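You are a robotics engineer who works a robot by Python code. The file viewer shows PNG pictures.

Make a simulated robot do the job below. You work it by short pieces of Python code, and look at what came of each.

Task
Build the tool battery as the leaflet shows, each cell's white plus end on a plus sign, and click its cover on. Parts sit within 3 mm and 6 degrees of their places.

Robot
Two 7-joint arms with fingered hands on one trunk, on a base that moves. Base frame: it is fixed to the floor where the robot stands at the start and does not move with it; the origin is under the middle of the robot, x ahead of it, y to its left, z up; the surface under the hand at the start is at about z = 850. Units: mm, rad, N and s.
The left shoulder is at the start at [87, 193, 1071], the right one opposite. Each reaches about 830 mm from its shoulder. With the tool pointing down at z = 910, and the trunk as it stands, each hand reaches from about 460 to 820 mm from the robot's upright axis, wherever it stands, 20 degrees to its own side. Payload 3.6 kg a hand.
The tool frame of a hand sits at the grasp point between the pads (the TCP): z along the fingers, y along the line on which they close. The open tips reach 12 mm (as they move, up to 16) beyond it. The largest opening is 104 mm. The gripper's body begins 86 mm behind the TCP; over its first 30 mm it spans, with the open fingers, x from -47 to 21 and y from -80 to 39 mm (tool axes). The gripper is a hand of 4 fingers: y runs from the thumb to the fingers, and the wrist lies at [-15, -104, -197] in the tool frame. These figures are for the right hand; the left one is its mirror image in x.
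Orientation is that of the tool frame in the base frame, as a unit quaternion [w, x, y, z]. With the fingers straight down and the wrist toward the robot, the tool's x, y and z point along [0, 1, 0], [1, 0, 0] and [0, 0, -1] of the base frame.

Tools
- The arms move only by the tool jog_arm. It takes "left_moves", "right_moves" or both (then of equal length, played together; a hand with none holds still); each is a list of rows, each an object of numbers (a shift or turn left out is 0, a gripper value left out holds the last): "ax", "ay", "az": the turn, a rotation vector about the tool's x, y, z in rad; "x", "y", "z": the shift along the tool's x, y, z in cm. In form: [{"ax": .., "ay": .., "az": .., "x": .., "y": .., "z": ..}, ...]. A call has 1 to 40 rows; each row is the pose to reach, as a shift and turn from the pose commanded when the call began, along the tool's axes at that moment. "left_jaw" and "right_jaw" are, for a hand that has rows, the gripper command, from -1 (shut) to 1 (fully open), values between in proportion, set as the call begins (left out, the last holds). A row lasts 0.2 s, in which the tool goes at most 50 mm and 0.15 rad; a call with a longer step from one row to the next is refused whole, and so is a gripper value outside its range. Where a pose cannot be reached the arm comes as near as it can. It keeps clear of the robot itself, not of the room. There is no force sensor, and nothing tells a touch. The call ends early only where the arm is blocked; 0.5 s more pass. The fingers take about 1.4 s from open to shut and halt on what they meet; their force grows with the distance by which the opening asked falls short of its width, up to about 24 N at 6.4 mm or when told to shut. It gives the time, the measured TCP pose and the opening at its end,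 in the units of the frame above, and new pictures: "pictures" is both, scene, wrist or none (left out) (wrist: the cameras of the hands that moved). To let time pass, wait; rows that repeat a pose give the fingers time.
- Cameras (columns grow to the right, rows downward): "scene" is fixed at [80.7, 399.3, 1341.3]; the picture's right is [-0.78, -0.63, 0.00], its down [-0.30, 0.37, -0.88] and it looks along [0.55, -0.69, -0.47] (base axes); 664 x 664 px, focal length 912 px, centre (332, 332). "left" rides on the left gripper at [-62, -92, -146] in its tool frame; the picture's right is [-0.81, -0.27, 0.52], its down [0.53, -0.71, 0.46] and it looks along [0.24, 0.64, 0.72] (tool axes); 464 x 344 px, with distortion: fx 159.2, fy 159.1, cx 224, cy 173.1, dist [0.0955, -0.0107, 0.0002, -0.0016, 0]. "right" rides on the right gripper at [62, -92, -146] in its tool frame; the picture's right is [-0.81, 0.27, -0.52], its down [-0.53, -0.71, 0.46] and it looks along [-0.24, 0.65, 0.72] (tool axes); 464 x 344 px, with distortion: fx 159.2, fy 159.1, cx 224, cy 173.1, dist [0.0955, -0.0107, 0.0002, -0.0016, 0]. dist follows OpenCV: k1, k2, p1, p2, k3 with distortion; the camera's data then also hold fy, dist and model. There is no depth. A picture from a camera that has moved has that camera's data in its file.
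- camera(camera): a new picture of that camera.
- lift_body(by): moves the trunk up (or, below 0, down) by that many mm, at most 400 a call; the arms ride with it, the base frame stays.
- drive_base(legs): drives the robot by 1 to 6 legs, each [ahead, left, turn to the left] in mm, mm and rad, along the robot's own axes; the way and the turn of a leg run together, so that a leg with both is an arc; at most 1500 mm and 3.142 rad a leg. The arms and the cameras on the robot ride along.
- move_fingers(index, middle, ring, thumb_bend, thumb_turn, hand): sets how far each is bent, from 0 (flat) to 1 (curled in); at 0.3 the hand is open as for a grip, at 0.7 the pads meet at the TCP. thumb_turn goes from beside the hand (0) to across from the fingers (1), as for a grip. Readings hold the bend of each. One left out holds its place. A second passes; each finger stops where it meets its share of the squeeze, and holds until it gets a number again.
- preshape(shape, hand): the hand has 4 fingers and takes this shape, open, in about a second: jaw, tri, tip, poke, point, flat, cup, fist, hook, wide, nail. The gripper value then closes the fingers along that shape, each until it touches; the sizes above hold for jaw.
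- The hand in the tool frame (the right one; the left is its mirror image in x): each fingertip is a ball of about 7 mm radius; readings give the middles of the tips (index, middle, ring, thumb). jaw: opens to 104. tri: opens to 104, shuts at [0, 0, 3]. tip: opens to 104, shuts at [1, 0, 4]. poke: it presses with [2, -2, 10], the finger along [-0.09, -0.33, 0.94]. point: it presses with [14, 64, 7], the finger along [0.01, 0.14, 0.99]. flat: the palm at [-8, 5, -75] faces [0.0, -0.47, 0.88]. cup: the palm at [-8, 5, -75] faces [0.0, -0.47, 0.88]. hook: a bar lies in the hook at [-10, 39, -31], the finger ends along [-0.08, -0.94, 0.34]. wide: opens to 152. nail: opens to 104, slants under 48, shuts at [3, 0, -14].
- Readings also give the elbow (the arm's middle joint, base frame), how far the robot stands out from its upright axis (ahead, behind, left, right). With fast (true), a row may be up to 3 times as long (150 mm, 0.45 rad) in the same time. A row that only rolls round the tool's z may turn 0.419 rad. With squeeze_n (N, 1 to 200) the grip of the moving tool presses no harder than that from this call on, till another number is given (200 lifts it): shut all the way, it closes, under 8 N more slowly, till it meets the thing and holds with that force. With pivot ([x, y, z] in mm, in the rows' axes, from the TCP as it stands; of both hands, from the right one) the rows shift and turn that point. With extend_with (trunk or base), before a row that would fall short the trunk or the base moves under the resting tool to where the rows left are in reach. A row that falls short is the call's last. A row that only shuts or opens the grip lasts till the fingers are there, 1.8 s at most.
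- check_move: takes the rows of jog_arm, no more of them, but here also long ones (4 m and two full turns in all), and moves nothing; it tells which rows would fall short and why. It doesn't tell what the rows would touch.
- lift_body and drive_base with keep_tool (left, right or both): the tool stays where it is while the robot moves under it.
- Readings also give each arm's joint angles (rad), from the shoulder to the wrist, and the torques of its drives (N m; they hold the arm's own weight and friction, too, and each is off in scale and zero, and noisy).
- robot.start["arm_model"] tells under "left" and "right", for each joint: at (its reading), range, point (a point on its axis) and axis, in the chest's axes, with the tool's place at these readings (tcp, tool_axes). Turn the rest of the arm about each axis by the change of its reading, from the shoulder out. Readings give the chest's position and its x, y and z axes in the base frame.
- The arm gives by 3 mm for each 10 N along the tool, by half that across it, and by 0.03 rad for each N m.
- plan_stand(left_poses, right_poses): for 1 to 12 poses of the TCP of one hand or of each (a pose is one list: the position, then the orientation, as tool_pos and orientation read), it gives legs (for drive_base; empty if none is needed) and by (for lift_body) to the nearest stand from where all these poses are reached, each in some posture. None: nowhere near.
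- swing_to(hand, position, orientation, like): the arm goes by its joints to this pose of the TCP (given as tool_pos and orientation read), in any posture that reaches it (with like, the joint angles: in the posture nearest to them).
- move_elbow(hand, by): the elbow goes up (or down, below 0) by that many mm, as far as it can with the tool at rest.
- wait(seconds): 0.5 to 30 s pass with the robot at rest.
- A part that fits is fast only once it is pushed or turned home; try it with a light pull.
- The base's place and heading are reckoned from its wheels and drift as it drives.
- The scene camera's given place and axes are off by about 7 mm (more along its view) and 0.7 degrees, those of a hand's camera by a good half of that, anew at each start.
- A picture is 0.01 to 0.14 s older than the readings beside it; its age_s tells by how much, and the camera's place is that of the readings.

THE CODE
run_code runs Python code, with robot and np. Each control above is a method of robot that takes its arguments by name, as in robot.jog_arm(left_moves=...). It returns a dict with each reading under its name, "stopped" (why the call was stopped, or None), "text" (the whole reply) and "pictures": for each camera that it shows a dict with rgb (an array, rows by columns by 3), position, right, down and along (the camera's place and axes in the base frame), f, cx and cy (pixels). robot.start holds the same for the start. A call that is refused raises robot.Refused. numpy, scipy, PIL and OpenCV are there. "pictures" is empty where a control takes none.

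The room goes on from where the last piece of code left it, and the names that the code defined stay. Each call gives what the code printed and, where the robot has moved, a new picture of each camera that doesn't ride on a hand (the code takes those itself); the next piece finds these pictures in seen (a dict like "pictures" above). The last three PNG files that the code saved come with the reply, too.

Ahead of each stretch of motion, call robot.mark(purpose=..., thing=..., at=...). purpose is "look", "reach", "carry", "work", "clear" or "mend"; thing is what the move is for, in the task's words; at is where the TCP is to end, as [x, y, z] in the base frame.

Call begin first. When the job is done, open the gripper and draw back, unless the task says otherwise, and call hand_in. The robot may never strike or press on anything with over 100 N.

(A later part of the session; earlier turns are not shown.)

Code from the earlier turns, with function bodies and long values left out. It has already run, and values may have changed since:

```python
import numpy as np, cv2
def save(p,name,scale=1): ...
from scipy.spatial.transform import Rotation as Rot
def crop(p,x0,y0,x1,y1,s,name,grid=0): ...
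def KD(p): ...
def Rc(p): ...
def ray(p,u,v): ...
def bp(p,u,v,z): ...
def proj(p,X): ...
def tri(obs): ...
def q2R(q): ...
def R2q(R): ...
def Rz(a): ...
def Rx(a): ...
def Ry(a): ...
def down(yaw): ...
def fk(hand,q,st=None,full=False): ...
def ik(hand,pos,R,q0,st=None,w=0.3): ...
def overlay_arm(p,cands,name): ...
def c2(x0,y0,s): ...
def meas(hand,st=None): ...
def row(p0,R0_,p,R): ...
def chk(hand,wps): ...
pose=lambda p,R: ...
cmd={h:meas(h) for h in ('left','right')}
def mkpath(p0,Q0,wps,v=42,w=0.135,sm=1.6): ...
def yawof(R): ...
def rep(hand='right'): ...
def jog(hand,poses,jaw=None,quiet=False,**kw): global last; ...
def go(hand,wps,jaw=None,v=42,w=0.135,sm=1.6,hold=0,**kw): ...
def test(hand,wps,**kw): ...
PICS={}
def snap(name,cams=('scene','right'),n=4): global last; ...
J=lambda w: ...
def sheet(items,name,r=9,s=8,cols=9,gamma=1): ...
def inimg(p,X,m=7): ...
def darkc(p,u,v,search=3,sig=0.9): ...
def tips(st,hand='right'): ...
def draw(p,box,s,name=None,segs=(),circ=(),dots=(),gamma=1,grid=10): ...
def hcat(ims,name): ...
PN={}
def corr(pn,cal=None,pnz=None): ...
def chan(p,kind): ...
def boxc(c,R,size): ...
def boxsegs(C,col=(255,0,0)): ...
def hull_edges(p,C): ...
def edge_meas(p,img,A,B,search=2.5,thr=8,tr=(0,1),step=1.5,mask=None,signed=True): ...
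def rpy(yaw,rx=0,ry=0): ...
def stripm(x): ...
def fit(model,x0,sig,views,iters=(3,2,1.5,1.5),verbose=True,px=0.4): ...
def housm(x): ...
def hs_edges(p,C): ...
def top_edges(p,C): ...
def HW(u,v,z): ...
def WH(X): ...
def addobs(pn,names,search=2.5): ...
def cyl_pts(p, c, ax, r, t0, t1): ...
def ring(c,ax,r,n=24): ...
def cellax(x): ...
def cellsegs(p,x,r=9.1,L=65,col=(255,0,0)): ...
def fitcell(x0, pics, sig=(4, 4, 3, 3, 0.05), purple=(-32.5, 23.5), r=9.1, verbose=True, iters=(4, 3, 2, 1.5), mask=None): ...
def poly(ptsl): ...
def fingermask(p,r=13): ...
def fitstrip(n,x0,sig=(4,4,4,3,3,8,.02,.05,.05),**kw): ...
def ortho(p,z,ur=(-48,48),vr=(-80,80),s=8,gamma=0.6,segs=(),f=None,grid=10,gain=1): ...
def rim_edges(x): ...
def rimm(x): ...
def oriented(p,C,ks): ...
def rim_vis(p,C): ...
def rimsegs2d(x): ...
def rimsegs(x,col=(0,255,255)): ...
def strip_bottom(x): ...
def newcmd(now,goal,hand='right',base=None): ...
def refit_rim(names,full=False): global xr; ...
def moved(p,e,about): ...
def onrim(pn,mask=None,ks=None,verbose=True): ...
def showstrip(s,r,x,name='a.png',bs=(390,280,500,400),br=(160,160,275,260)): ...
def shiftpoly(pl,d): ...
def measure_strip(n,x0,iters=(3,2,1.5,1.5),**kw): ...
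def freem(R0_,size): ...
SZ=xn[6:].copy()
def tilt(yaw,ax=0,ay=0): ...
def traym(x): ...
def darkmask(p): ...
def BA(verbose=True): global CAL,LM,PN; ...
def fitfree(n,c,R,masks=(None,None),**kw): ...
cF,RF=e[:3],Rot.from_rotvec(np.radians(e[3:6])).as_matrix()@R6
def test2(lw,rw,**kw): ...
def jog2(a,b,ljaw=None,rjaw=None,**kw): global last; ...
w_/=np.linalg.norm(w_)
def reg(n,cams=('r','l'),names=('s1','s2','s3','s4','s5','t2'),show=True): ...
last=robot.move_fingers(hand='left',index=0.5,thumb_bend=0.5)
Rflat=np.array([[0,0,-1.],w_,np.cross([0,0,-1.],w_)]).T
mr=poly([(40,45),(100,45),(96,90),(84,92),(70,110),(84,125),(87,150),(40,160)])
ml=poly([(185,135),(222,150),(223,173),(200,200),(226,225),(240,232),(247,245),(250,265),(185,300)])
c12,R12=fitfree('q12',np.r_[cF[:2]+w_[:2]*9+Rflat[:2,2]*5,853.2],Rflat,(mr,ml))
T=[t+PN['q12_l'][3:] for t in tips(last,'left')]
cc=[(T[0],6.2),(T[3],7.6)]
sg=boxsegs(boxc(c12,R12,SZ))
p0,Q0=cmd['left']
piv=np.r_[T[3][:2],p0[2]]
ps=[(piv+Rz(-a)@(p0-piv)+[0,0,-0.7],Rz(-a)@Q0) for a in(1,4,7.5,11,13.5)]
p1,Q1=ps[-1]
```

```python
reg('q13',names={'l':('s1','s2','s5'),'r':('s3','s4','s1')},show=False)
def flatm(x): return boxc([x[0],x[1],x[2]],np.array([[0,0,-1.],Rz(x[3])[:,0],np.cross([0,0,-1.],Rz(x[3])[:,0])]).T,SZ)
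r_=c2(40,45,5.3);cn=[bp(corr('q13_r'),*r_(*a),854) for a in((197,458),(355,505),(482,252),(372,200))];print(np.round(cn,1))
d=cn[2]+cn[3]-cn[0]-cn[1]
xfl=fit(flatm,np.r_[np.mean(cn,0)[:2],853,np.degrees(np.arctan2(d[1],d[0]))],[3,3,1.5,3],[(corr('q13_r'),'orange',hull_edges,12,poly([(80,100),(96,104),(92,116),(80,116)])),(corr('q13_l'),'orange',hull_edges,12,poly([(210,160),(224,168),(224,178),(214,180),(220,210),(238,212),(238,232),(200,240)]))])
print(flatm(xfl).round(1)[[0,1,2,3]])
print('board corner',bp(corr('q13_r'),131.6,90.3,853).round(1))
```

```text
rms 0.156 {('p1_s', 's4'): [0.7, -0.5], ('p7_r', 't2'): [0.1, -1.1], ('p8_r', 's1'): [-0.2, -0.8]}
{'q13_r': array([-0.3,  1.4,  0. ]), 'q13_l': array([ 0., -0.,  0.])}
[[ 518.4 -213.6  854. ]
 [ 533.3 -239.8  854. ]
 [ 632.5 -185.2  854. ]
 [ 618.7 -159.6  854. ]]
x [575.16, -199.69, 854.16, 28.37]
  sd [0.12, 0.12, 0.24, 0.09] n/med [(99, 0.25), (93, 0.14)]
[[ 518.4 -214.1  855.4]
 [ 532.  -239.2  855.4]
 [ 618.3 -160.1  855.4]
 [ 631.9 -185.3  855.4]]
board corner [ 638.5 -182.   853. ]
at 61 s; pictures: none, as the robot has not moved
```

```python
eL=Rz(xfl[3])[:,0];yawF=xfl[3]-90;es=Rz(yawF)[:,0];RL=tilt(yawF,1.8)
gt=np.r_[xfl[:2],0]+eL*17.5+es*(-1.0);gt[2]=842.6
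gc=gt-[1.2,0,-0.5]
robot.mark(purpose='mend',thing='fallen contact strip',at=gt.tolist())
last=robot.preshape(shape='nail',hand='left')
go('left',[(gc+[0,0,35],RL),(gc+[0,0,9],RL,10)],jaw=J(39),squeeze_n=5)
snap('q14',('right','left'),n=3)
reg('q14',names={'l':('s1','s2'),'r':('s3','s4','s1')},show=False)
T=[t+PN['q14_l'][3:] for t in tips(last,'left')];cc=[(T[0],6.2),(T[3],7.6)]
for i in(0,3): print(T[i].round(1),round((T[i]-xfl[:3])@eL,1),round((T[i]-xfl[:3])@es,1))
sg=boxsegs(flatm(xfl))
hcat([draw(corr('q14_r'),(60,60,160,150),7,circ=cc,segs=sg),draw(corr('q14_l'),(180,150,280,250),6.5,circ=cc,segs=sg)],'a.png')
```

```text
t=65.7 stop=None pos=[ 589.3 -189.   848.9] err=[ 0.4  1.5 -3.2] roterr=[0.08 0.03 0.34] yaw=-61.3 w=38.1
  q [2.072, -0.065, -1.485, 1.019, 1.438, -0.986, 0.009] tq [18.32, -0.16, 6.64, 0.45, -0.11, 0.85, 0.21] elb [393.3, 141.4, 1044.9] chest [69.6, 0.2, 1083.6]
  tips [[-1.0, 27.5, -13.8], [9.1, -3.8, -47.2], [24.9, -7.0, -55.3], [-0.1, -26.9, -15.4]] [0.65, 0.93, 0.95, 0.44, 1.0]
rms 0.156 {('p1_s', 's4'): [0.8, -0.6], ('p7_r', 't2'): [0.1, -1.1], ('p8_r', 's1'): [-0.2, -0.8]}
{'q14_r': array([-0.2,  1.3,  0.1]), 'q14_l': array([-0.7,  0. , -0. ])}
[ 601.2 -214.   861.8] 16.1 24.9
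[ 575.8 -165.9  865.2] 16.7 -29.4
at 66 s; pictures: scene, a.png
```

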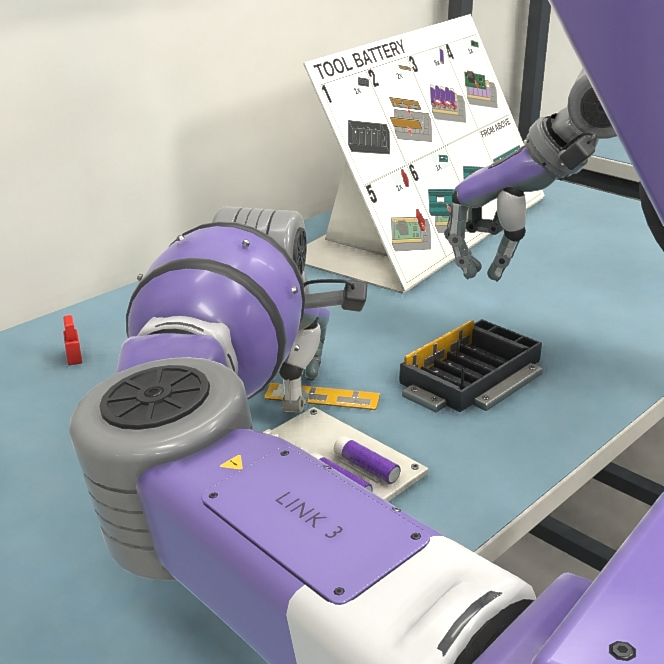

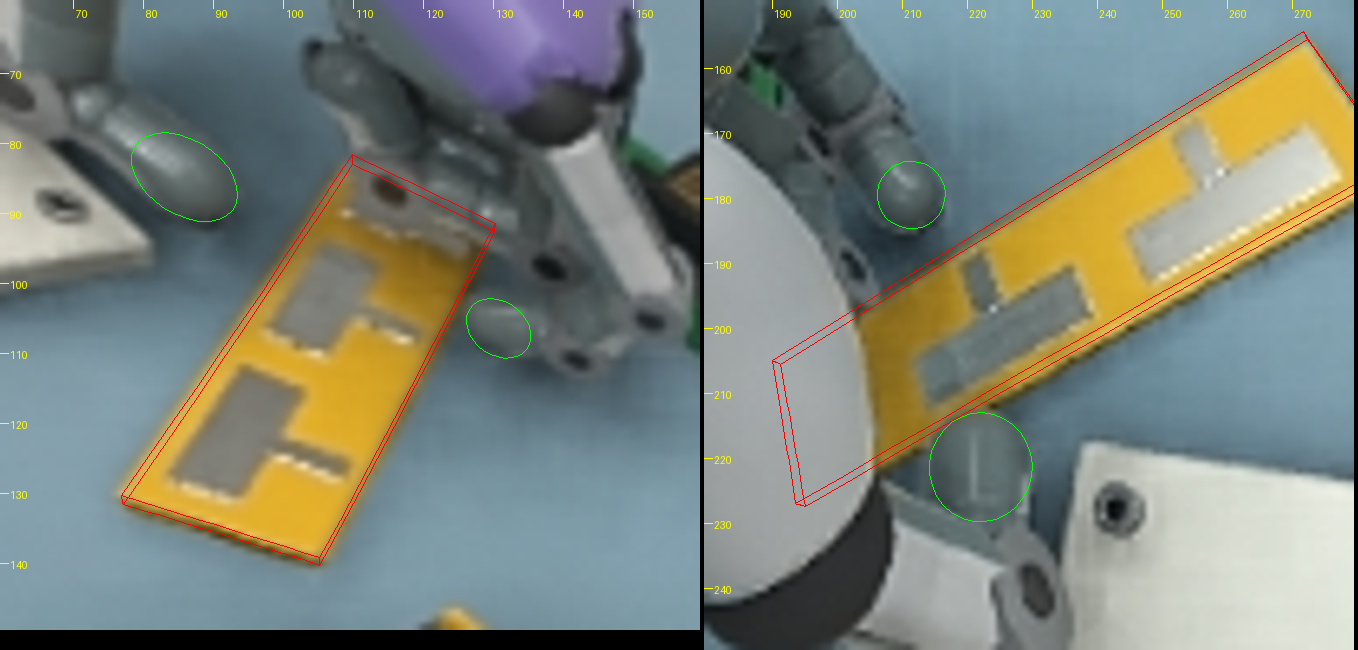

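```python
p0,Q0=cmd['left'];RL=tilt(yawF,0);pd=p0+es*1.8+[0,0,-6.8]
jog('left',[(p0+es*1.8+[0,0,-2.5],RL),(p0+es*1.8+[0,0,-5],RL),(pd,RL)])
print([t.round(1) for t in tips(last,'left')])
jog('left',[(pd,RL)]*8,jaw=-1,squeeze_n=5)
snap('q15',('scene','right','left'),n=4)
reg('q15',names={'l':('s1','s2','t2'),'r':('s3','s4','s1')},show=False)
T=[t+PN['q15_l'][3:] for t in tips(last,'left')];cc=[(T[0],6.2),(T[3],7.6)]
for i in(0,3): print(T[i].round(1),round((T[i]-xfl[:3])@eL,1),round((T[i]-xfl[:3])@es,1))
hcat([draw(corr('q15_r'),(70,70,150,145),8.5),draw(corr('q15_l'),(190,160,260,230),9)],'a.png')
```

```text
t=66.6 stop=None pos=[ 591.8 -192.6  845.4] err=[ 2.1 -0.5  0.1] roterr=[-0.03  0.11 -0.13] yaw=-61.8 w=38.1
  q [2.075, -0.049, -1.515, 1.04, 1.456, -0.932, 0.012] tq [17.68, -1.19, 6.37, -0.33, 0.07, 0.54, 0.05] elb [397.0, 148.8, 1044.7] chest [71.1, 0.1, 1082.6]
  tips [[-1.0, 27.5, -13.8], [9.1, -3.8, -47.2], [24.9, -7.0, -55.3], [-1.6, -28.1, -15.0]] [0.65, 0.93, 0.95, 0.44, 1.0]
[array([ 604. , -217.3,  859.2]), array([ 598.1, -184.9,  892.6]), array([ 610.5, -174.6,  900.7]), array([ 577.1, -168.6,  860.4])]
t=69.5 stop=None pos=[ 591.8 -192.5  844.9] err=[ 2.1 -0.4 -0.4] roterr=[-0.03  0.11 -0.13] yaw=-61.8 w=3.7
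  q [2.075, -0.047, -1.515, 1.042, 1.454, -0.93, 0.012] tq [17.17, -0.18, 6.83, -0.03, -0.07, 0.64, 0.12] elb [397.0, 148.8, 1044.7] chest [71.1, 0.1, 1082.6]
  tips [[-3.3, 4.9, -16.2], [8.0, -3.1, -56.1], [24.7, -4.9, -62.1], [-2.6, -9.8, -17.1]] [0.77, 0.99, 1.0, 1.0, 1.0]
rms 0.154 {('p1_s', 's4'): [0.8, -0.6], ('p7_r', 't2'): [0.1, -1.1], ('p8_r', 's1'): [-0.2, -0.8]}
{'q15_r': array([-0.2,  1.2,  0.1]), 'q15_l': array([ 1.1,  0.1, -0.2])}
[ 592.3 -198.3  860.9] 15.8 6.9
[ 586.  -185.   861.8] 16.5 -7.8
at 70 s; pictures: scene, a.png
```

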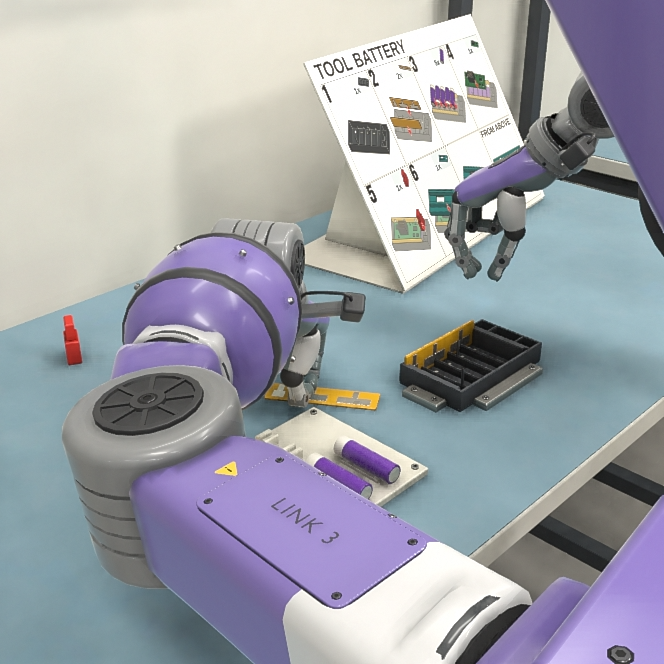

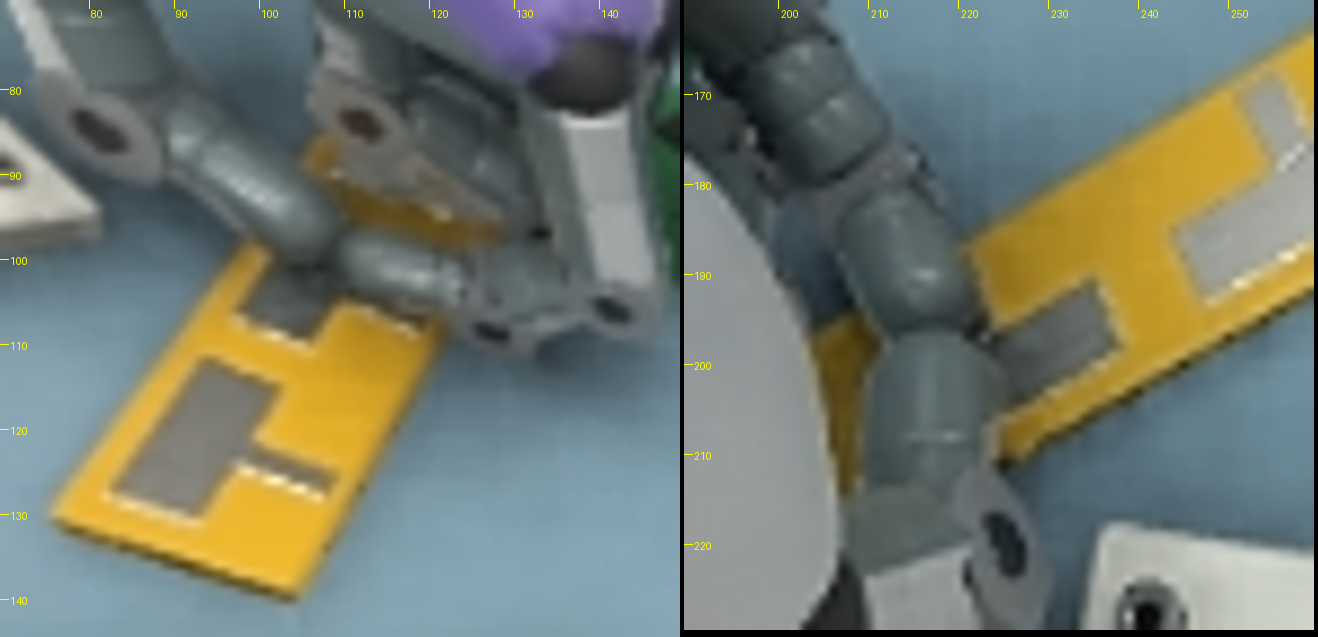

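```python
jog('left',[(pd+[0,0,4],RL),(pd+[0,0,7],RL)],quiet=True)
jog('left',[(pd+[0,0,7],RL)]*4+[(pd+[0,0,3],RL),(pd+[0,0,-1],RL),(pd+[0,0,-4.2],RL)],jaw=J(39))
print([t.round(1) for t in tips(last,'left')])
snap('q16',('right','left'),n=3)
hcat([draw(corr('q16_r'),(70,70,150,145),8.5),draw(corr('q16_l'),(190,160,260,230),9)],'a.png')
```

```text
t=72.7 stop=None pos=[ 591.9 -191.6  844.1] err=[2.2 0.5 3. ] roterr=[ 0.33  0.08 -0.02] yaw=-61.6 w=37.3
  q [2.07, -0.054, -1.508, 1.03, 1.452, -0.937, 0.003] tq [14.07, -0.88, 4.34, -0.05, 0.01, -0.06, 0.05] elb [394.7, 145.8, 1043.2] chest [70.6, 0.2, 1082.7]
  tips [[-0.8, 26.0, -14.3], [7.7, -3.3, -48.0], [25.7, -6.7, -54.7], [-1.1, -27.0, -14.5]] [0.65, 0.93, 0.95, 0.44, 1.0]
[array([ 603.6, -214.9,  858.2]), array([ 597.2, -185.3,  892.1]), array([ 611.4, -173.8,  898.9]), array([ 578.1, -168.4,  858.8])]
at 73 s; pictures: scene, a.png
```

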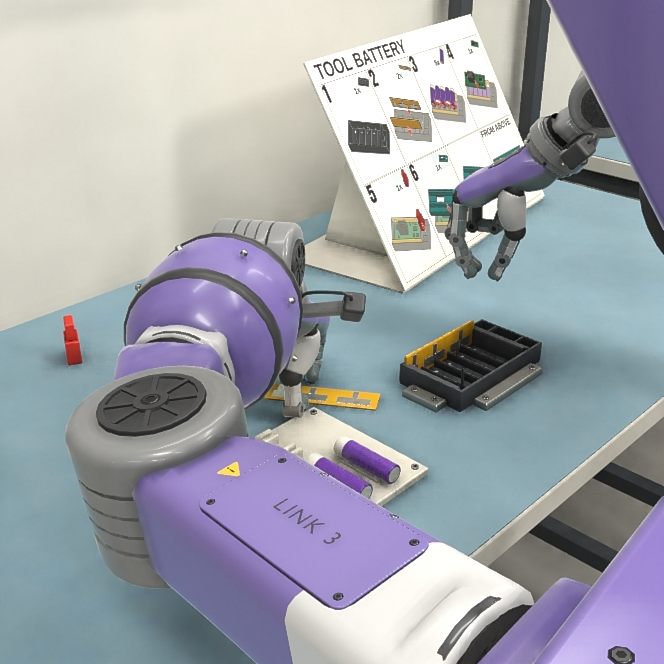

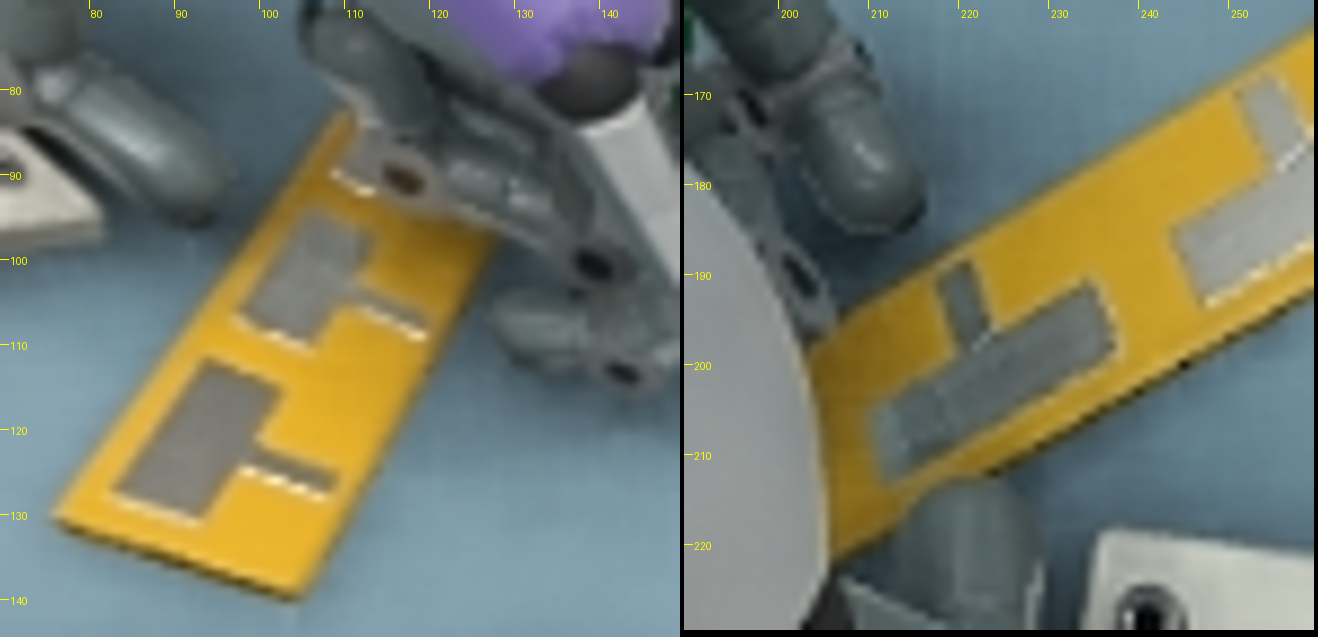

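```python
p0,_=cmd['left']
jog('left',[(p0,RL)]*7,jaw=-1,squeeze_n=5)
snap('q17',('scene','right','left'),n=3)
T=tips(last,'left')
for i in(0,3): print(T[i].round(1),round((T[i]-xfl[:3])@eL,1),round((T[i]-xfl[:3])@es,1))
hcat([draw(corr('q17_r'),(70,70,150,145),8.5),draw(corr('q17_l'),(190,160,260,230),9)],'a.png')
```

```text
t=74.9 stop=None pos=[ 591.7 -193.1  842.3] err=[ 2.  -1.   1.2] roterr=[-0.14  0.08 -0.13] yaw=-61.8 w=24.0
  q [2.066, -0.051, -1.508, 1.033, 1.449, -0.93, 0.002] tq [14.4, -0.88, 4.77, 0.28, 0.09, 0.14, 0.2] elb [398.8, 148.2, 1041.4] chest [70.8, 0.4, 1082.6]
  tips [[-3.2, 19.3, -14.5], [8.2, -3.0, -55.1], [25.2, -4.5, -62.2], [-2.7, -20.8, -15.8]] [0.72, 0.99, 1.0, 0.5, 1.0]
[ 598.  -211.6  856.8] 14.5 21.3
[ 579.5 -176.   858.1] 15.1 -18.8
at 75 s; pictures: scene, a.png
```

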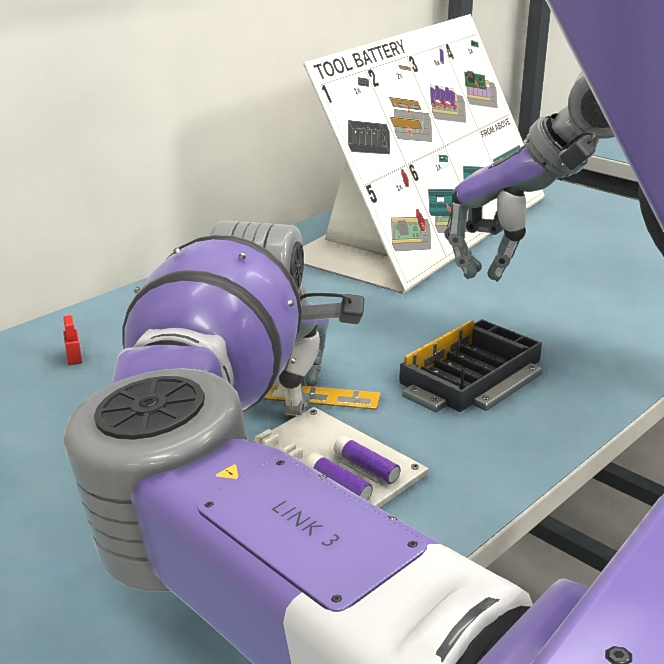

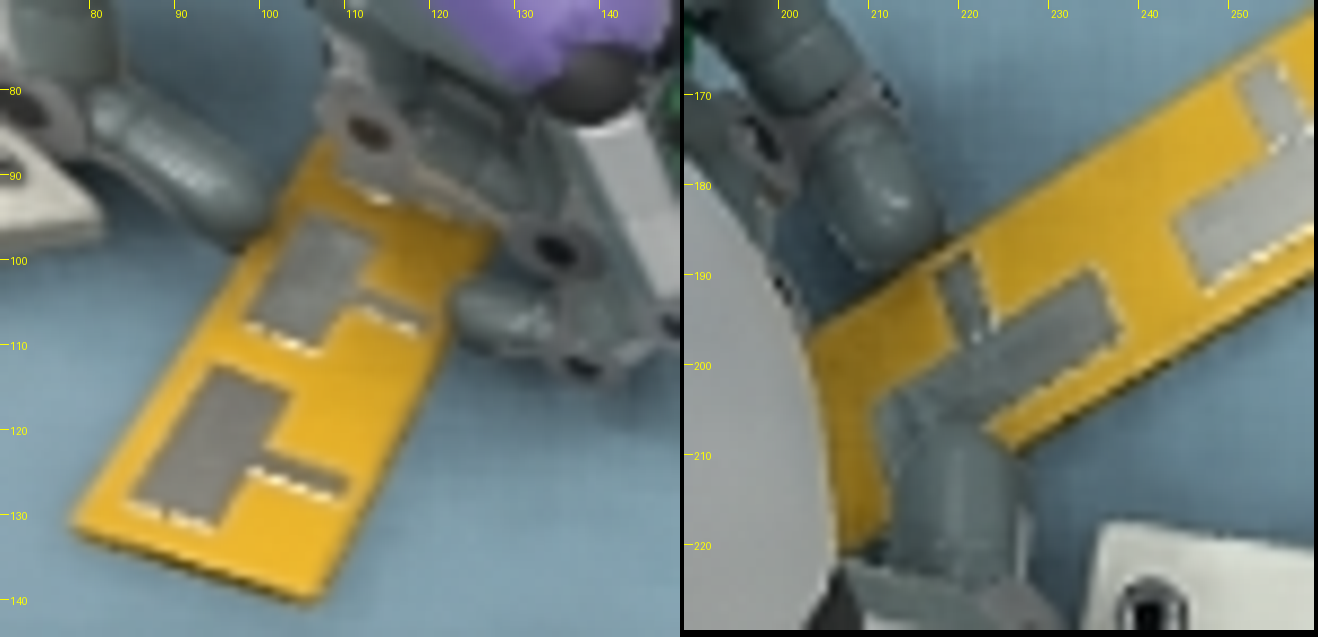

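```python
p0,_=cmd['left']
jog('left',[(p0+[0,0,8*k],RL) for k in(1,2,3)])
snap('q18',('scene','right','left'),n=3)
hcat([draw(corr('q18_r'),(60,55,160,145),7),draw(corr('q18_l'),(185,145,295,235),6.3)],'a.png')
```

```text
t=75.9 stop=None pos=[ 590.5 -192.9  864.6] err=[ 0.8 -0.8 -0.5] roterr=[-0.03  0.11 -0.02] yaw=-61.6 w=24.1
  q [2.1, -0.047, -1.484, 1.049, 1.457, -0.969, 0.017] tq [18.67, 0.47, 6.71, -0.13, -0.19, 0.71, 0.16] elb [397.1, 147.9, 1052.4] chest [71.1, 0.1, 1082.6]
  tips [[-2.1, 19.2, -14.3], [7.8, -4.1, -54.3], [24.5, -5.5, -61.9], [-2.7, -20.8, -15.8]] [0.71, 0.98, 0.99, 0.5, 1.0]
at 76 s; pictures: scene, a.png
```

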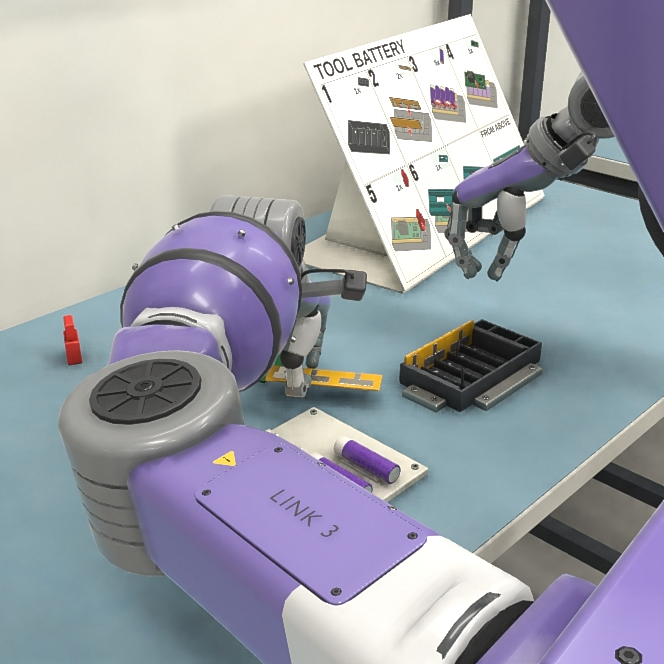

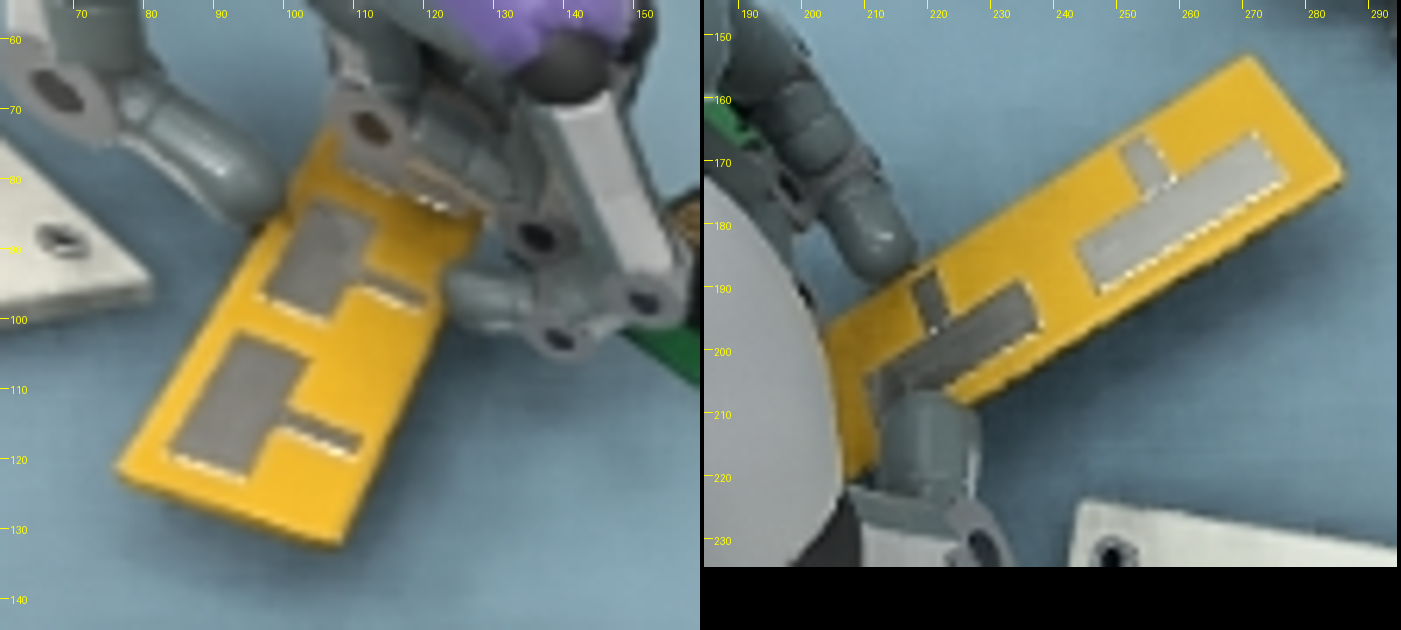

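```python
reg('q18',names={'l':('s1','s2','t2'),'r':('s3','s4','s1','t2')},show=False)
Rflat=np.array([[0,0,-1.],eL,np.cross([0,0,-1.],eL)]).T
mr=poly([(60,55),(160,55),(160,105),(121,102),(121,92),(128,87),(104,80),(102,87),(92,90),(60,80)]);ml=poly([(185,145),(220,175),(220,188),(210,192),(204,200),(208,215),(211,204),(228,204),(232,235),(185,235)])
vs=[(corr('q18_r'),'orange',hull_edges,12,mr),(corr('q18_l'),'orange',hull_edges,12,ml),(corr('q18_s'),'orange',hull_edges,12,poly([(250,340),(325,340),(325,372),(312,372),(312,400),(250,400)]))]
e=fit(freem(Rflat,SZ),np.r_[xfl[:2]+es[:2]*1.5,874,0,0,0],[4,4,4,10,10,10],vs,iters=(5,3,2,1.5))
cS,RS=e[:3],Rot.from_rotvec(np.radians(e[3:6])).as_matrix()@Rflat
pl,Rl=meas('left');pl=pl+PN['q18_l'][3:]
cIn,RIn=Rl.T@(cS-pl),Rl.T@RS;print(cIn.round(1),RIn.round(3))
def right_on_strip(c,R,along=-27,depth=10.0):
    # fingers on the contact side (-x of the strip), tool z into the top edge
    Rt=np.array([np.cross(-R[:,0],-R[:,2]),-R[:,0],-R[:,2]]).T
    return c+R[:,1]*along+R[:,2]*(SZ[2]/2-depth+3.0),Rt
pH=np.array([552,-160,960.]);RH=tilt(-90,-50)
cS2,RS2=pH+RH@cIn,RH@RIn
pR,RR=right_on_strip(cS2,RS2);print(pR.round(1),RR.round(2))
pre=pR-RR[:,2]*42
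a,b=test2([(cmd['left'][0]+[0,0,25],RL),(pH,RH)],[(pre-RR[:,2]*60+[0,0,-15],Rot.from_matrix([cmd['right'][1],RR]).mean(weights=[0.25,0.75]).as_matrix()),(pre,RR)],w=0.12)
for h,(p,R),q0 in(('left',(pH,RH),[1.63,0.35,-0.75,1.49,1.95,-1,-0.86]),('right',(pR,RR),[1.5,0.75,-0.5,1.69,2.05,-1.4,-0.8])):
    q,e_=ik(h,p,R,np.array(q0));print(q.round(2),[x.round() for x in fk(h,q,full=True)[2][3:6]])
```

```text
rms 0.153 {('p1_s', 's4'): [0.8, -0.6], ('p7_r', 't2'): [0.1, -1.1], ('p8_r', 's1'): [-0.2, -0.8]}
{'q18_r': array([0.7, 0.5, 0.1]), 'q18_l': array([-0.7, -0.6,  0.2])}
x [573.94, -200.52, 873.99, 2.72, 0.49, 1.89]
  sd [0.08, 0.08, 0.1, 0.19, 0.18, 0.15] n/med [(66, 0.1), (99, 0.15), (90, 0.16)]
[-17.3  -1.4  -9.2] [[ 0.016  0.999  0.034]
 [-0.045 -0.033  0.998]
 [ 0.999 -0.018  0.045]]
[ 507.9 -158.   970.6] [[-1.   -0.02 -0.03]
 [-0.03  0.74  0.68]
 [ 0.01  0.68 -0.74]]
15 ['every row is in reach']
[ 1.56  0.19 -0.77  1.37  1.94 -0.91 -1.  ] [array([355., 231., 912.]), array([436., 182., 929.]), array([ 567.,   58., 1007.])]
[ 1.38  0.77 -0.33  1.51  2.23 -1.5  -1.04] [array([ 270., -402.,  926.]), array([ 362., -405.,  953.]), array([ 531., -368., 1045.])]
at 76 s; pictures: scene
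```

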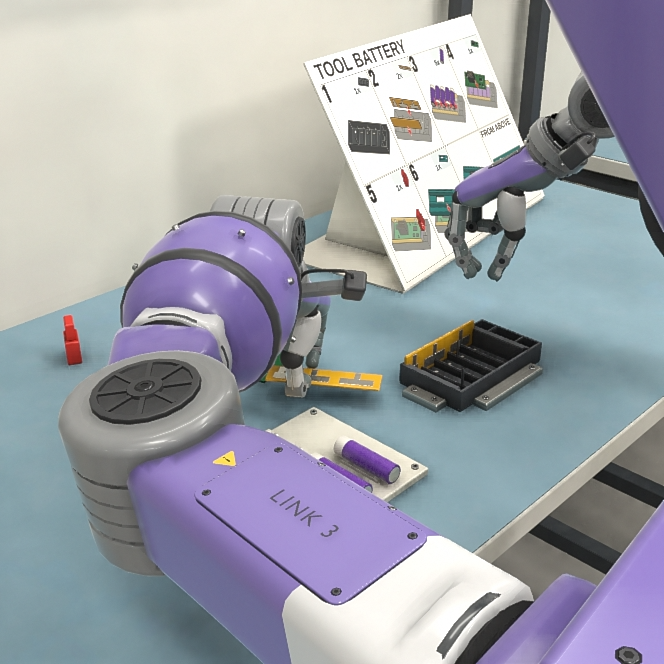

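```python
pH=np.array([552,-160,1000.]);RH=tilt(-90,-50)
cS2,RS2=pH+RH@cIn,RH@RIn
pR,RR=right_on_strip(cS2,RS2);pre=pR-RR[:,2]*40
a=mkpath(*cmd['left'],[(cmd['left'][0]+[0,0,30],RL,20),(pH,RH)],v=25,w=0.08)
b=mkpath(*cmd['right'],[(pre-RR[:,2]*70+[0,0,-35],Rot.from_matrix([cmd['right'][1],RR]).mean(weights=[0.25,0.75]).as_matrix()),(pre,RR)],w=0.135)
for h,ps in(('left',a),('right',b)):
    q=np.array(last[h+'_joint angles'])
    for p,R in ps: q,e_=ik(h,p,R,q,w=1)
    print(h,len(ps),q.round(2),fk(h,q,full=True)[2][3].round())
robot.mark(purpose='mend',thing='fallen contact strip, handed from the left to the right hand',at=pR.tolist())
jog2(a,b,rjaw=J(18))
snap('h1',('scene','right','left'),n=3)
save(PICS['h1_r'],'a.png',2.5);save(PICS['h1_l'],'b.png',2.5)
```

```text
left 16 [ 1.69  0.24 -0.86  1.39  2.04 -0.85 -0.94] [370. 244. 946.]
right 14 [ 1.76  1.01 -0.8   1.43  2.59 -1.41 -1.14] [ 265. -445. 1016.]
t=79.5 stop=None pos=[ 553.9 -160.   999.2] err=[ 1.9  0.  -0.8] roterr=[0.2  0.1  0.21] yaw=-89.7 w=24.2
  q [1.695, 0.241, -0.873, 1.379, 2.049, -0.845, -0.951] tq [17.77, -1.2, 6.38, 2.4, 0.51, 0.6, 0.18] elb [371.2, 245.4, 947.0] chest [71.2, 0.1, 1082.7]
  tips [[-2.1, 19.2, -14.3], [7.8, -4.1, -54.3], [24.5, -5.5, -61.9], [-2.7, -20.8, -15.8]] [0.71, 0.97, 0.99, 0.5, 1.0]
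t=79.5 stop=None pos=[ 508.9 -184.4 1038.9] err=[-0.4  0.6 -1.2] roterr=[ 0.23 -0.24  0.06] yaw=91.6 w=15.5
  q [1.782, 1.014, -0.841, 1.433, 2.611, -1.396, -1.159] tq [14.15, 5.18, 6.18, 3.1, 0.71, 0.25, 0.06] elb [263.0, -448.5, 1022.5] chest [71.2, 0.1, 1082.7]
  tips [[9.0, 15.4, 4.5], [-7.4, 15.1, 3.7], [-25.3, -7.1, -54.9], [-0.6, -16.6, 3.0]] [0.63, 0.62, 0.95, 0.65, 1.0]
at 80 s; pictures: scene, a.png, b.png
```

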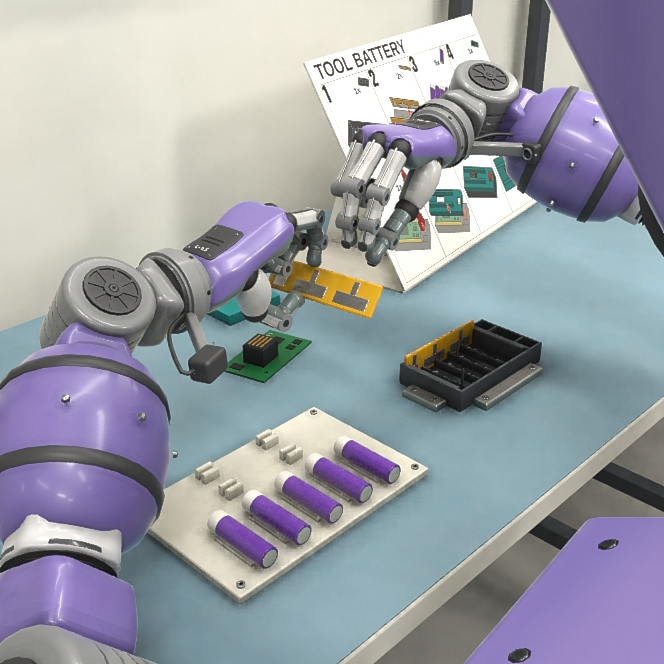

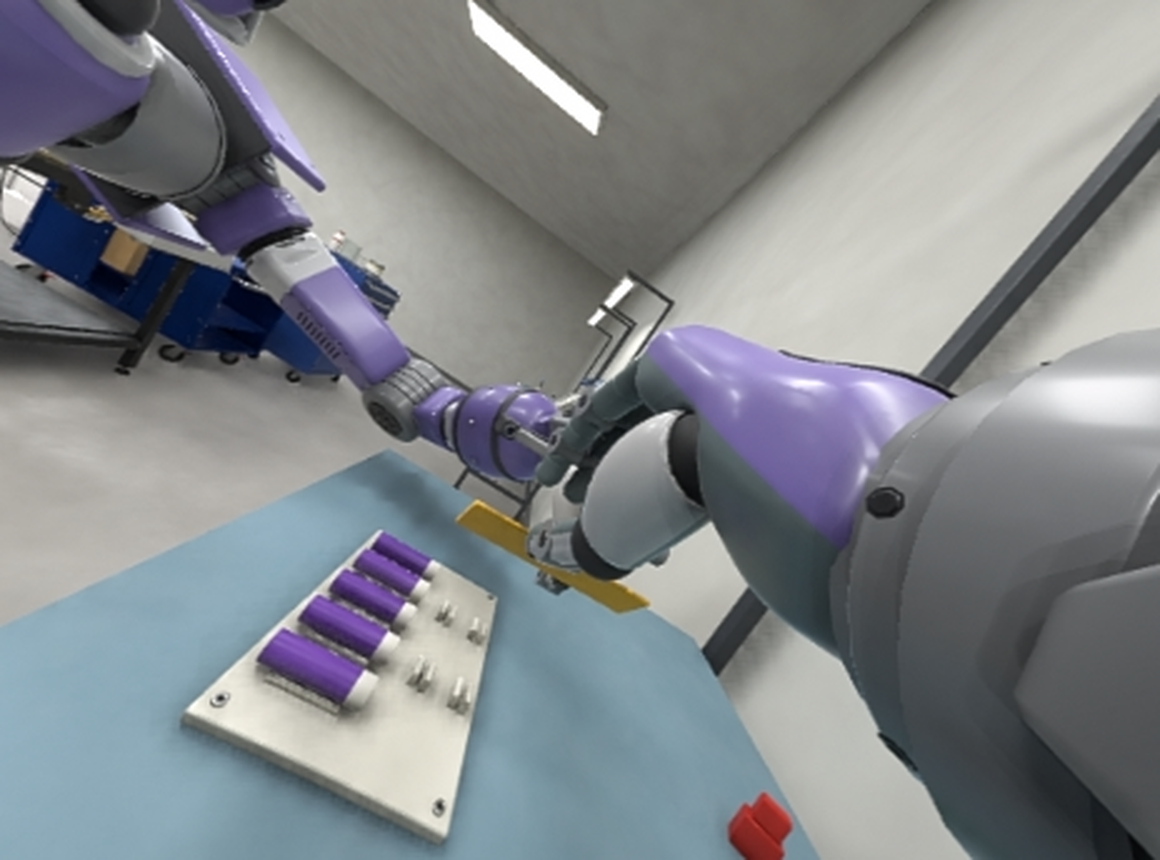

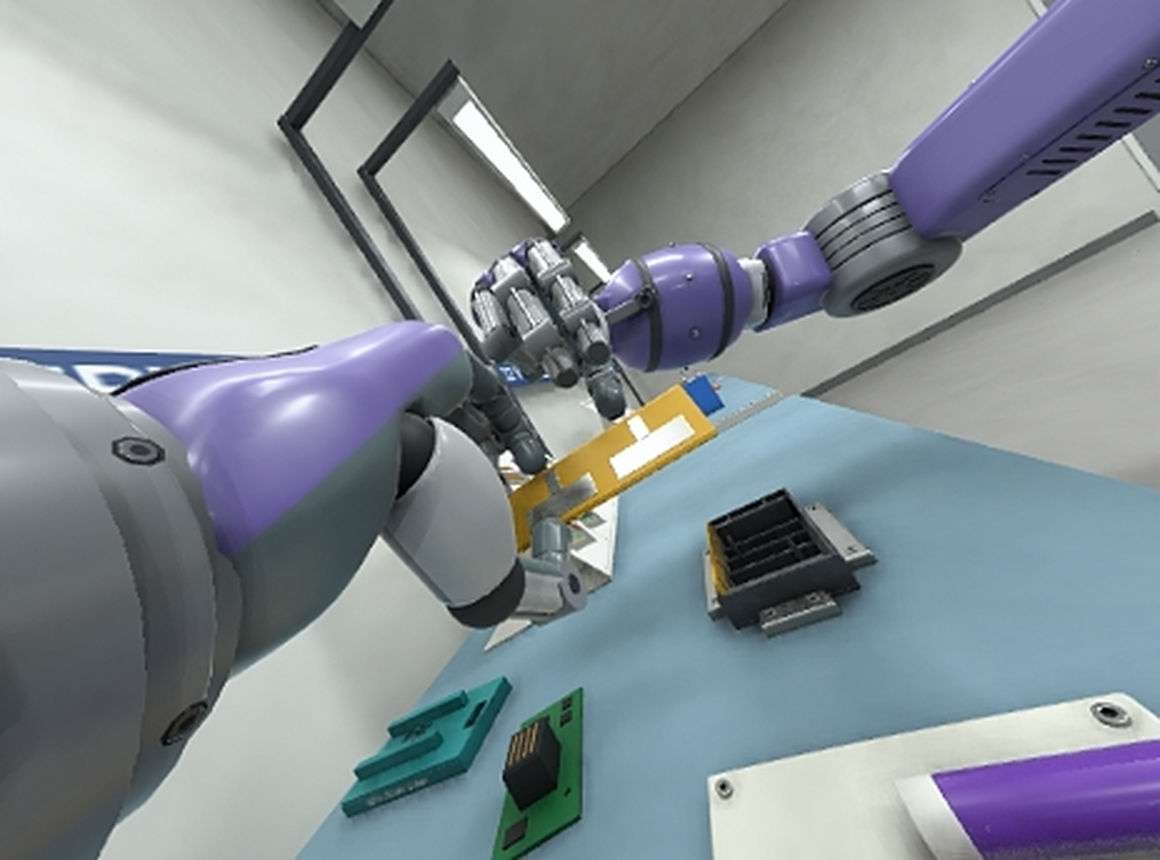

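```python
reg('h1',names={'l':('t2','t3'),'r':('t2','t3','t1')})
BA()
pl,Rl=meas('left');pl=pl+PN['h1_l'][3:]
mr=poly([(209,205),(232,200),(250,195),(275,210),(272,228),(246,235),(228,231),(226,242),(212,238),(209,222)])
ml=poly([(185,145),(220,175),(222,189),(210,192),(204,200),(208,215),(211,204),(228,204),(232,235),(185,235)])
vs=[(corr('h1_r'),'orange',hull_edges,12,mr),(corr('h1_l'),'orange',hull_edges,12,ml),(corr('h1_s'),'orange',hull_edges,12,poly([(250,230),(330,230),(326,270),(306,268),(278,262),(278,285),(308,290),(300,330),(250,330)]))]
e=fit(freem(Rl@RIn,SZ),np.r_[pl+Rl@cIn,0,0,0],[4,4,4,10,10,10],vs,iters=(5,3,2,1.5))
cS,RS=e[:3],Rot.from_rotvec(np.radians(e[3:6])).as_matrix()@Rl@RIn
print('in left',(Rl.T@(cS-pl)).round(1))
sg=boxsegs(boxc(cS,RS,SZ));T=[t+PN['h1_r'][3:] for t in tips(last)];cc=[(T[0],6.2),(T[1],6.2),(T[3],7.6)]
hcat([draw(corr('h1_s'),(260,200,400,335),3.3,segs=sg,circ=cc),draw(corr('h1_r'),(175,160,275,255),4.5,segs=sg,circ=cc),draw(corr('h1_l'),(190,125,295,230),4.3,segs=sg,circ=cc)],'a.png')
pR,RR=right_on_strip(cS,RS);print(pR.round(1),(pR-(meas('right')[0]+PN['h1_r'][3:]))@RR,np.degrees(Rot.from_matrix(RR@meas('right')[1].T).as_rotvec()))
```

```text
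rms 0.151 {('p1_s', 's4'): [0.8, -0.6], ('p7_r', 't2'): [0.0, -1.1], ('p8_r', 's1'): [-0.2, -0.8]}
{'h1_r': array([0.4, 0.7, 0.4]), 'h1_l': array([-0.3, -0.1,  0.2])}
scene [0.08 0.03 0.24] [ 1.4  2.5 -6.2] sd [1.8 1.8 1.3]
right [ 0.11 -0.25  0.08] [ 2.   1.  -5.1] sd [0.5 0.5 0.4]
left [-0.08  0.11 -0.45] [ 1.8 -0.4 -2.1] sd [0.4 0.5 0.5]
{'s1': [504.0, -258.1, 859.4], 's2': [478.1, -255.7, 859.4], 's3': [439.7, -289.9, 859.4], 's4': [432.2, -371.6, 859.3], 's5': [535.7, -298.6, 859.4], 's6': [528.7, -380.7, 859.4], 't1': [574.8, 38.4, 860.4], 't2': [556.1, -162.3, 860.3], 't3': [429.6, -150.5, 860.3], 't4': [448.4, 50.2, 860.4]}
{('p3_s', 0): [1.9, 0.8], ('p3_s', 1): [0.7, 0.2], ('p3_s', 3): [0.4, -1.2], ('p3_r', 0): [-0.2, 0.8], ('p3_r', 1): [-0.4, -0.0], ('p2_s', 0): [0.7, 0.1], ('p2_s', 1): [0.1, 0.3], ('p2_s', 2): [1.2, -0.6], ('p2_s', 3): [-0.2, -1.5], ('p2_r', 0): [0.8, 0.9], ('p2_r', 1): [0.2, 0.6], ('q1_r', 0): [0.2, -0.1], ('q1_l', 0): [-0.5, -0.0], ('q1_r', 3): [0.1, -0.1], ('q1_l', 3): [-0.9, 0.3]}
rms 0.151 {('p1_s', 's4'): [0.8, -0.6], ('p7_r', 't2'): [0.0, -1.1], ('p8_r', 's1'): [-0.2, -0.8]}
x [534.98, -152.19, 1003.84, -2.37, -0.14, 0.02]
  sd [0.07, 0.11, 0.05, 0.27, 0.08, 0.17] n/med [(70, 0.25), (97, 0.12), (102, 0.31)]
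in left [-18.6  -1.8  -8.9]
[ 508.3 -157.9 1009.8] [-0.40050808  0.47599177 39.19424825] [-2.40290538  0.20790315  0.15771818]
at 80 s; pictures: reg.png, a.png
```

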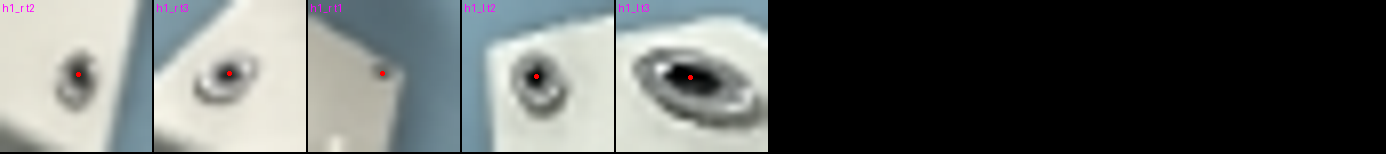

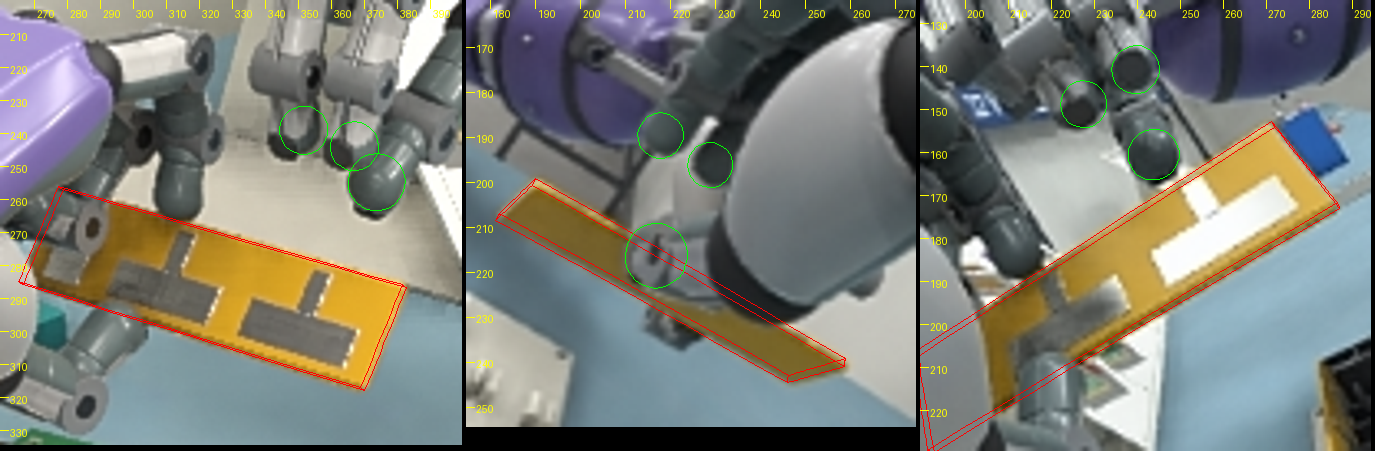

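```python
pR,RR=right_on_strip(cS,RS,along=-23,depth=11)
off=meas('right')[0]+PN['h1_r'][3:]-cmd['right'][0];print(off)
go('right',[(pR-off-RR[:,2]*18,RR,12),(pR-off,RR,7)],jaw=J(14),sm=1)
snap('h2',('scene','right','left'),n=2)
hcat([draw(corr('h2_s'),(260,200,400,335),3.3),draw(corr('h2_r'),(175,160,275,255),4.5),draw(corr('h2_l'),(190,125,295,230),4.3)],'a.png')
for i in(0,1,3): print((RS.T@(tips(last)[i]+PN['h1_r'][3:]-cS)).round(1))
```

```text
[ 0.00798298  1.3020018  -0.7401377 ]
t=81.2 stop=None pos=[ 511.5 -158.  1010.1] err=[-0.7  0.4  0.4] roterr=[ 0.45 -0.54 -0.01] yaw=91.9 w=12.4
  q [1.737, 0.99, -0.855, 1.492, 2.553, -1.326, -1.173] tq [12.41, 2.55, 4.9, 3.28, 0.07, 1.13, 0.11] elb [269.2, -441.5, 1008.2] chest [71.2, 0.1, 1082.7]
  tips [[8.8, 13.5, 3.9], [-8.4, 13.7, 3.6], [-24.3, -8.4, -55.5], [0.0, -15.3, 2.6]] [0.64, 0.64, 0.95, 0.66, 1.0]
[-14.4 -32.2   3.7]
[-14.7 -15.    4.1]
[ 14.4 -23.3   4.8]
at 81 s; pictures: scene, a.png
```

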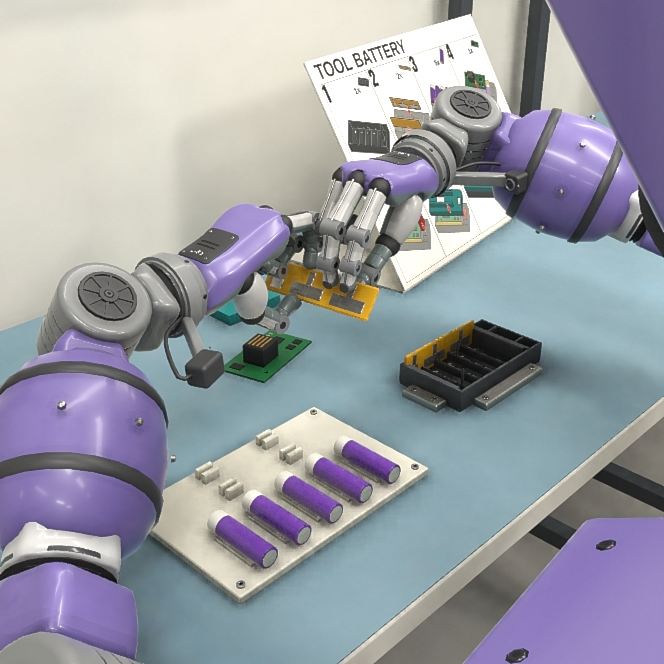

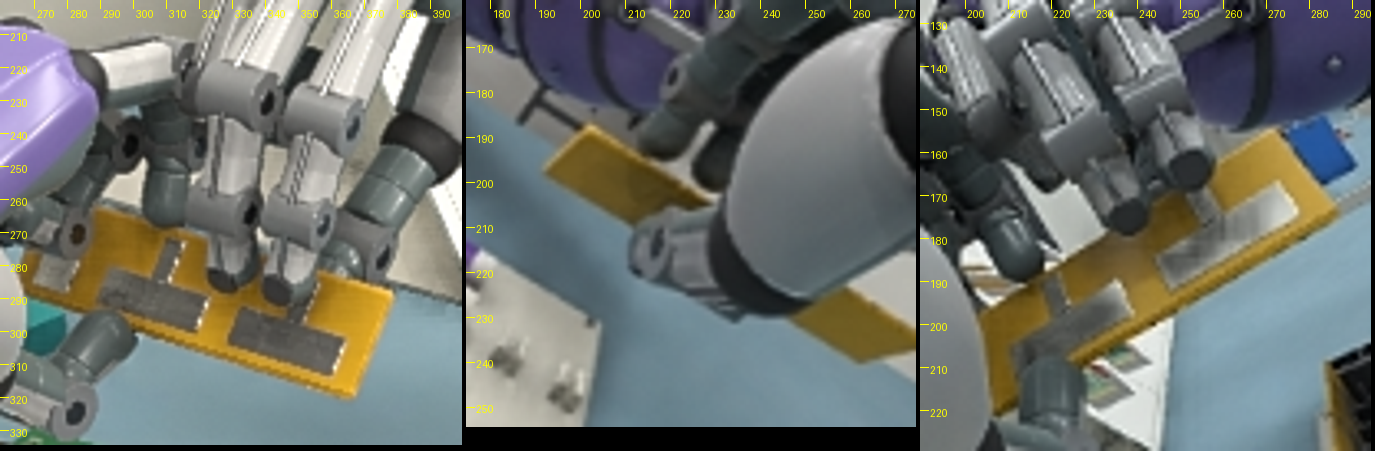

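```python
print(PICS['h1_l']['st']['left_tool_pos'],last['left_tool_pos'],PICS['h1_l']['st']['left_joint torques'],last['left_joint torques'],last['left_fingertips'])
hcat([draw(corr('h2_s'),(270,160,390,300),6),draw(corr('h2_l'),(160,100,260,200),6.5,gamma=0.7)],'a.png')
```

```text
[553.9, -160.0, 999.2] [554.7, -157.3, 996.4] [17.77, -1.2, 6.38, 2.4, 0.51, 0.6, 0.18] [18.45, -5.02, 5.66, 5.29, 1.26, 0.1, 0.1] [[-1.9, 17.8, -13.2], [7.7, -2.6, -56.4], [25.5, -4.7, -63.6], [-0.6, -22.6, -14.3]]
at 81 s; pictures: a.png
```

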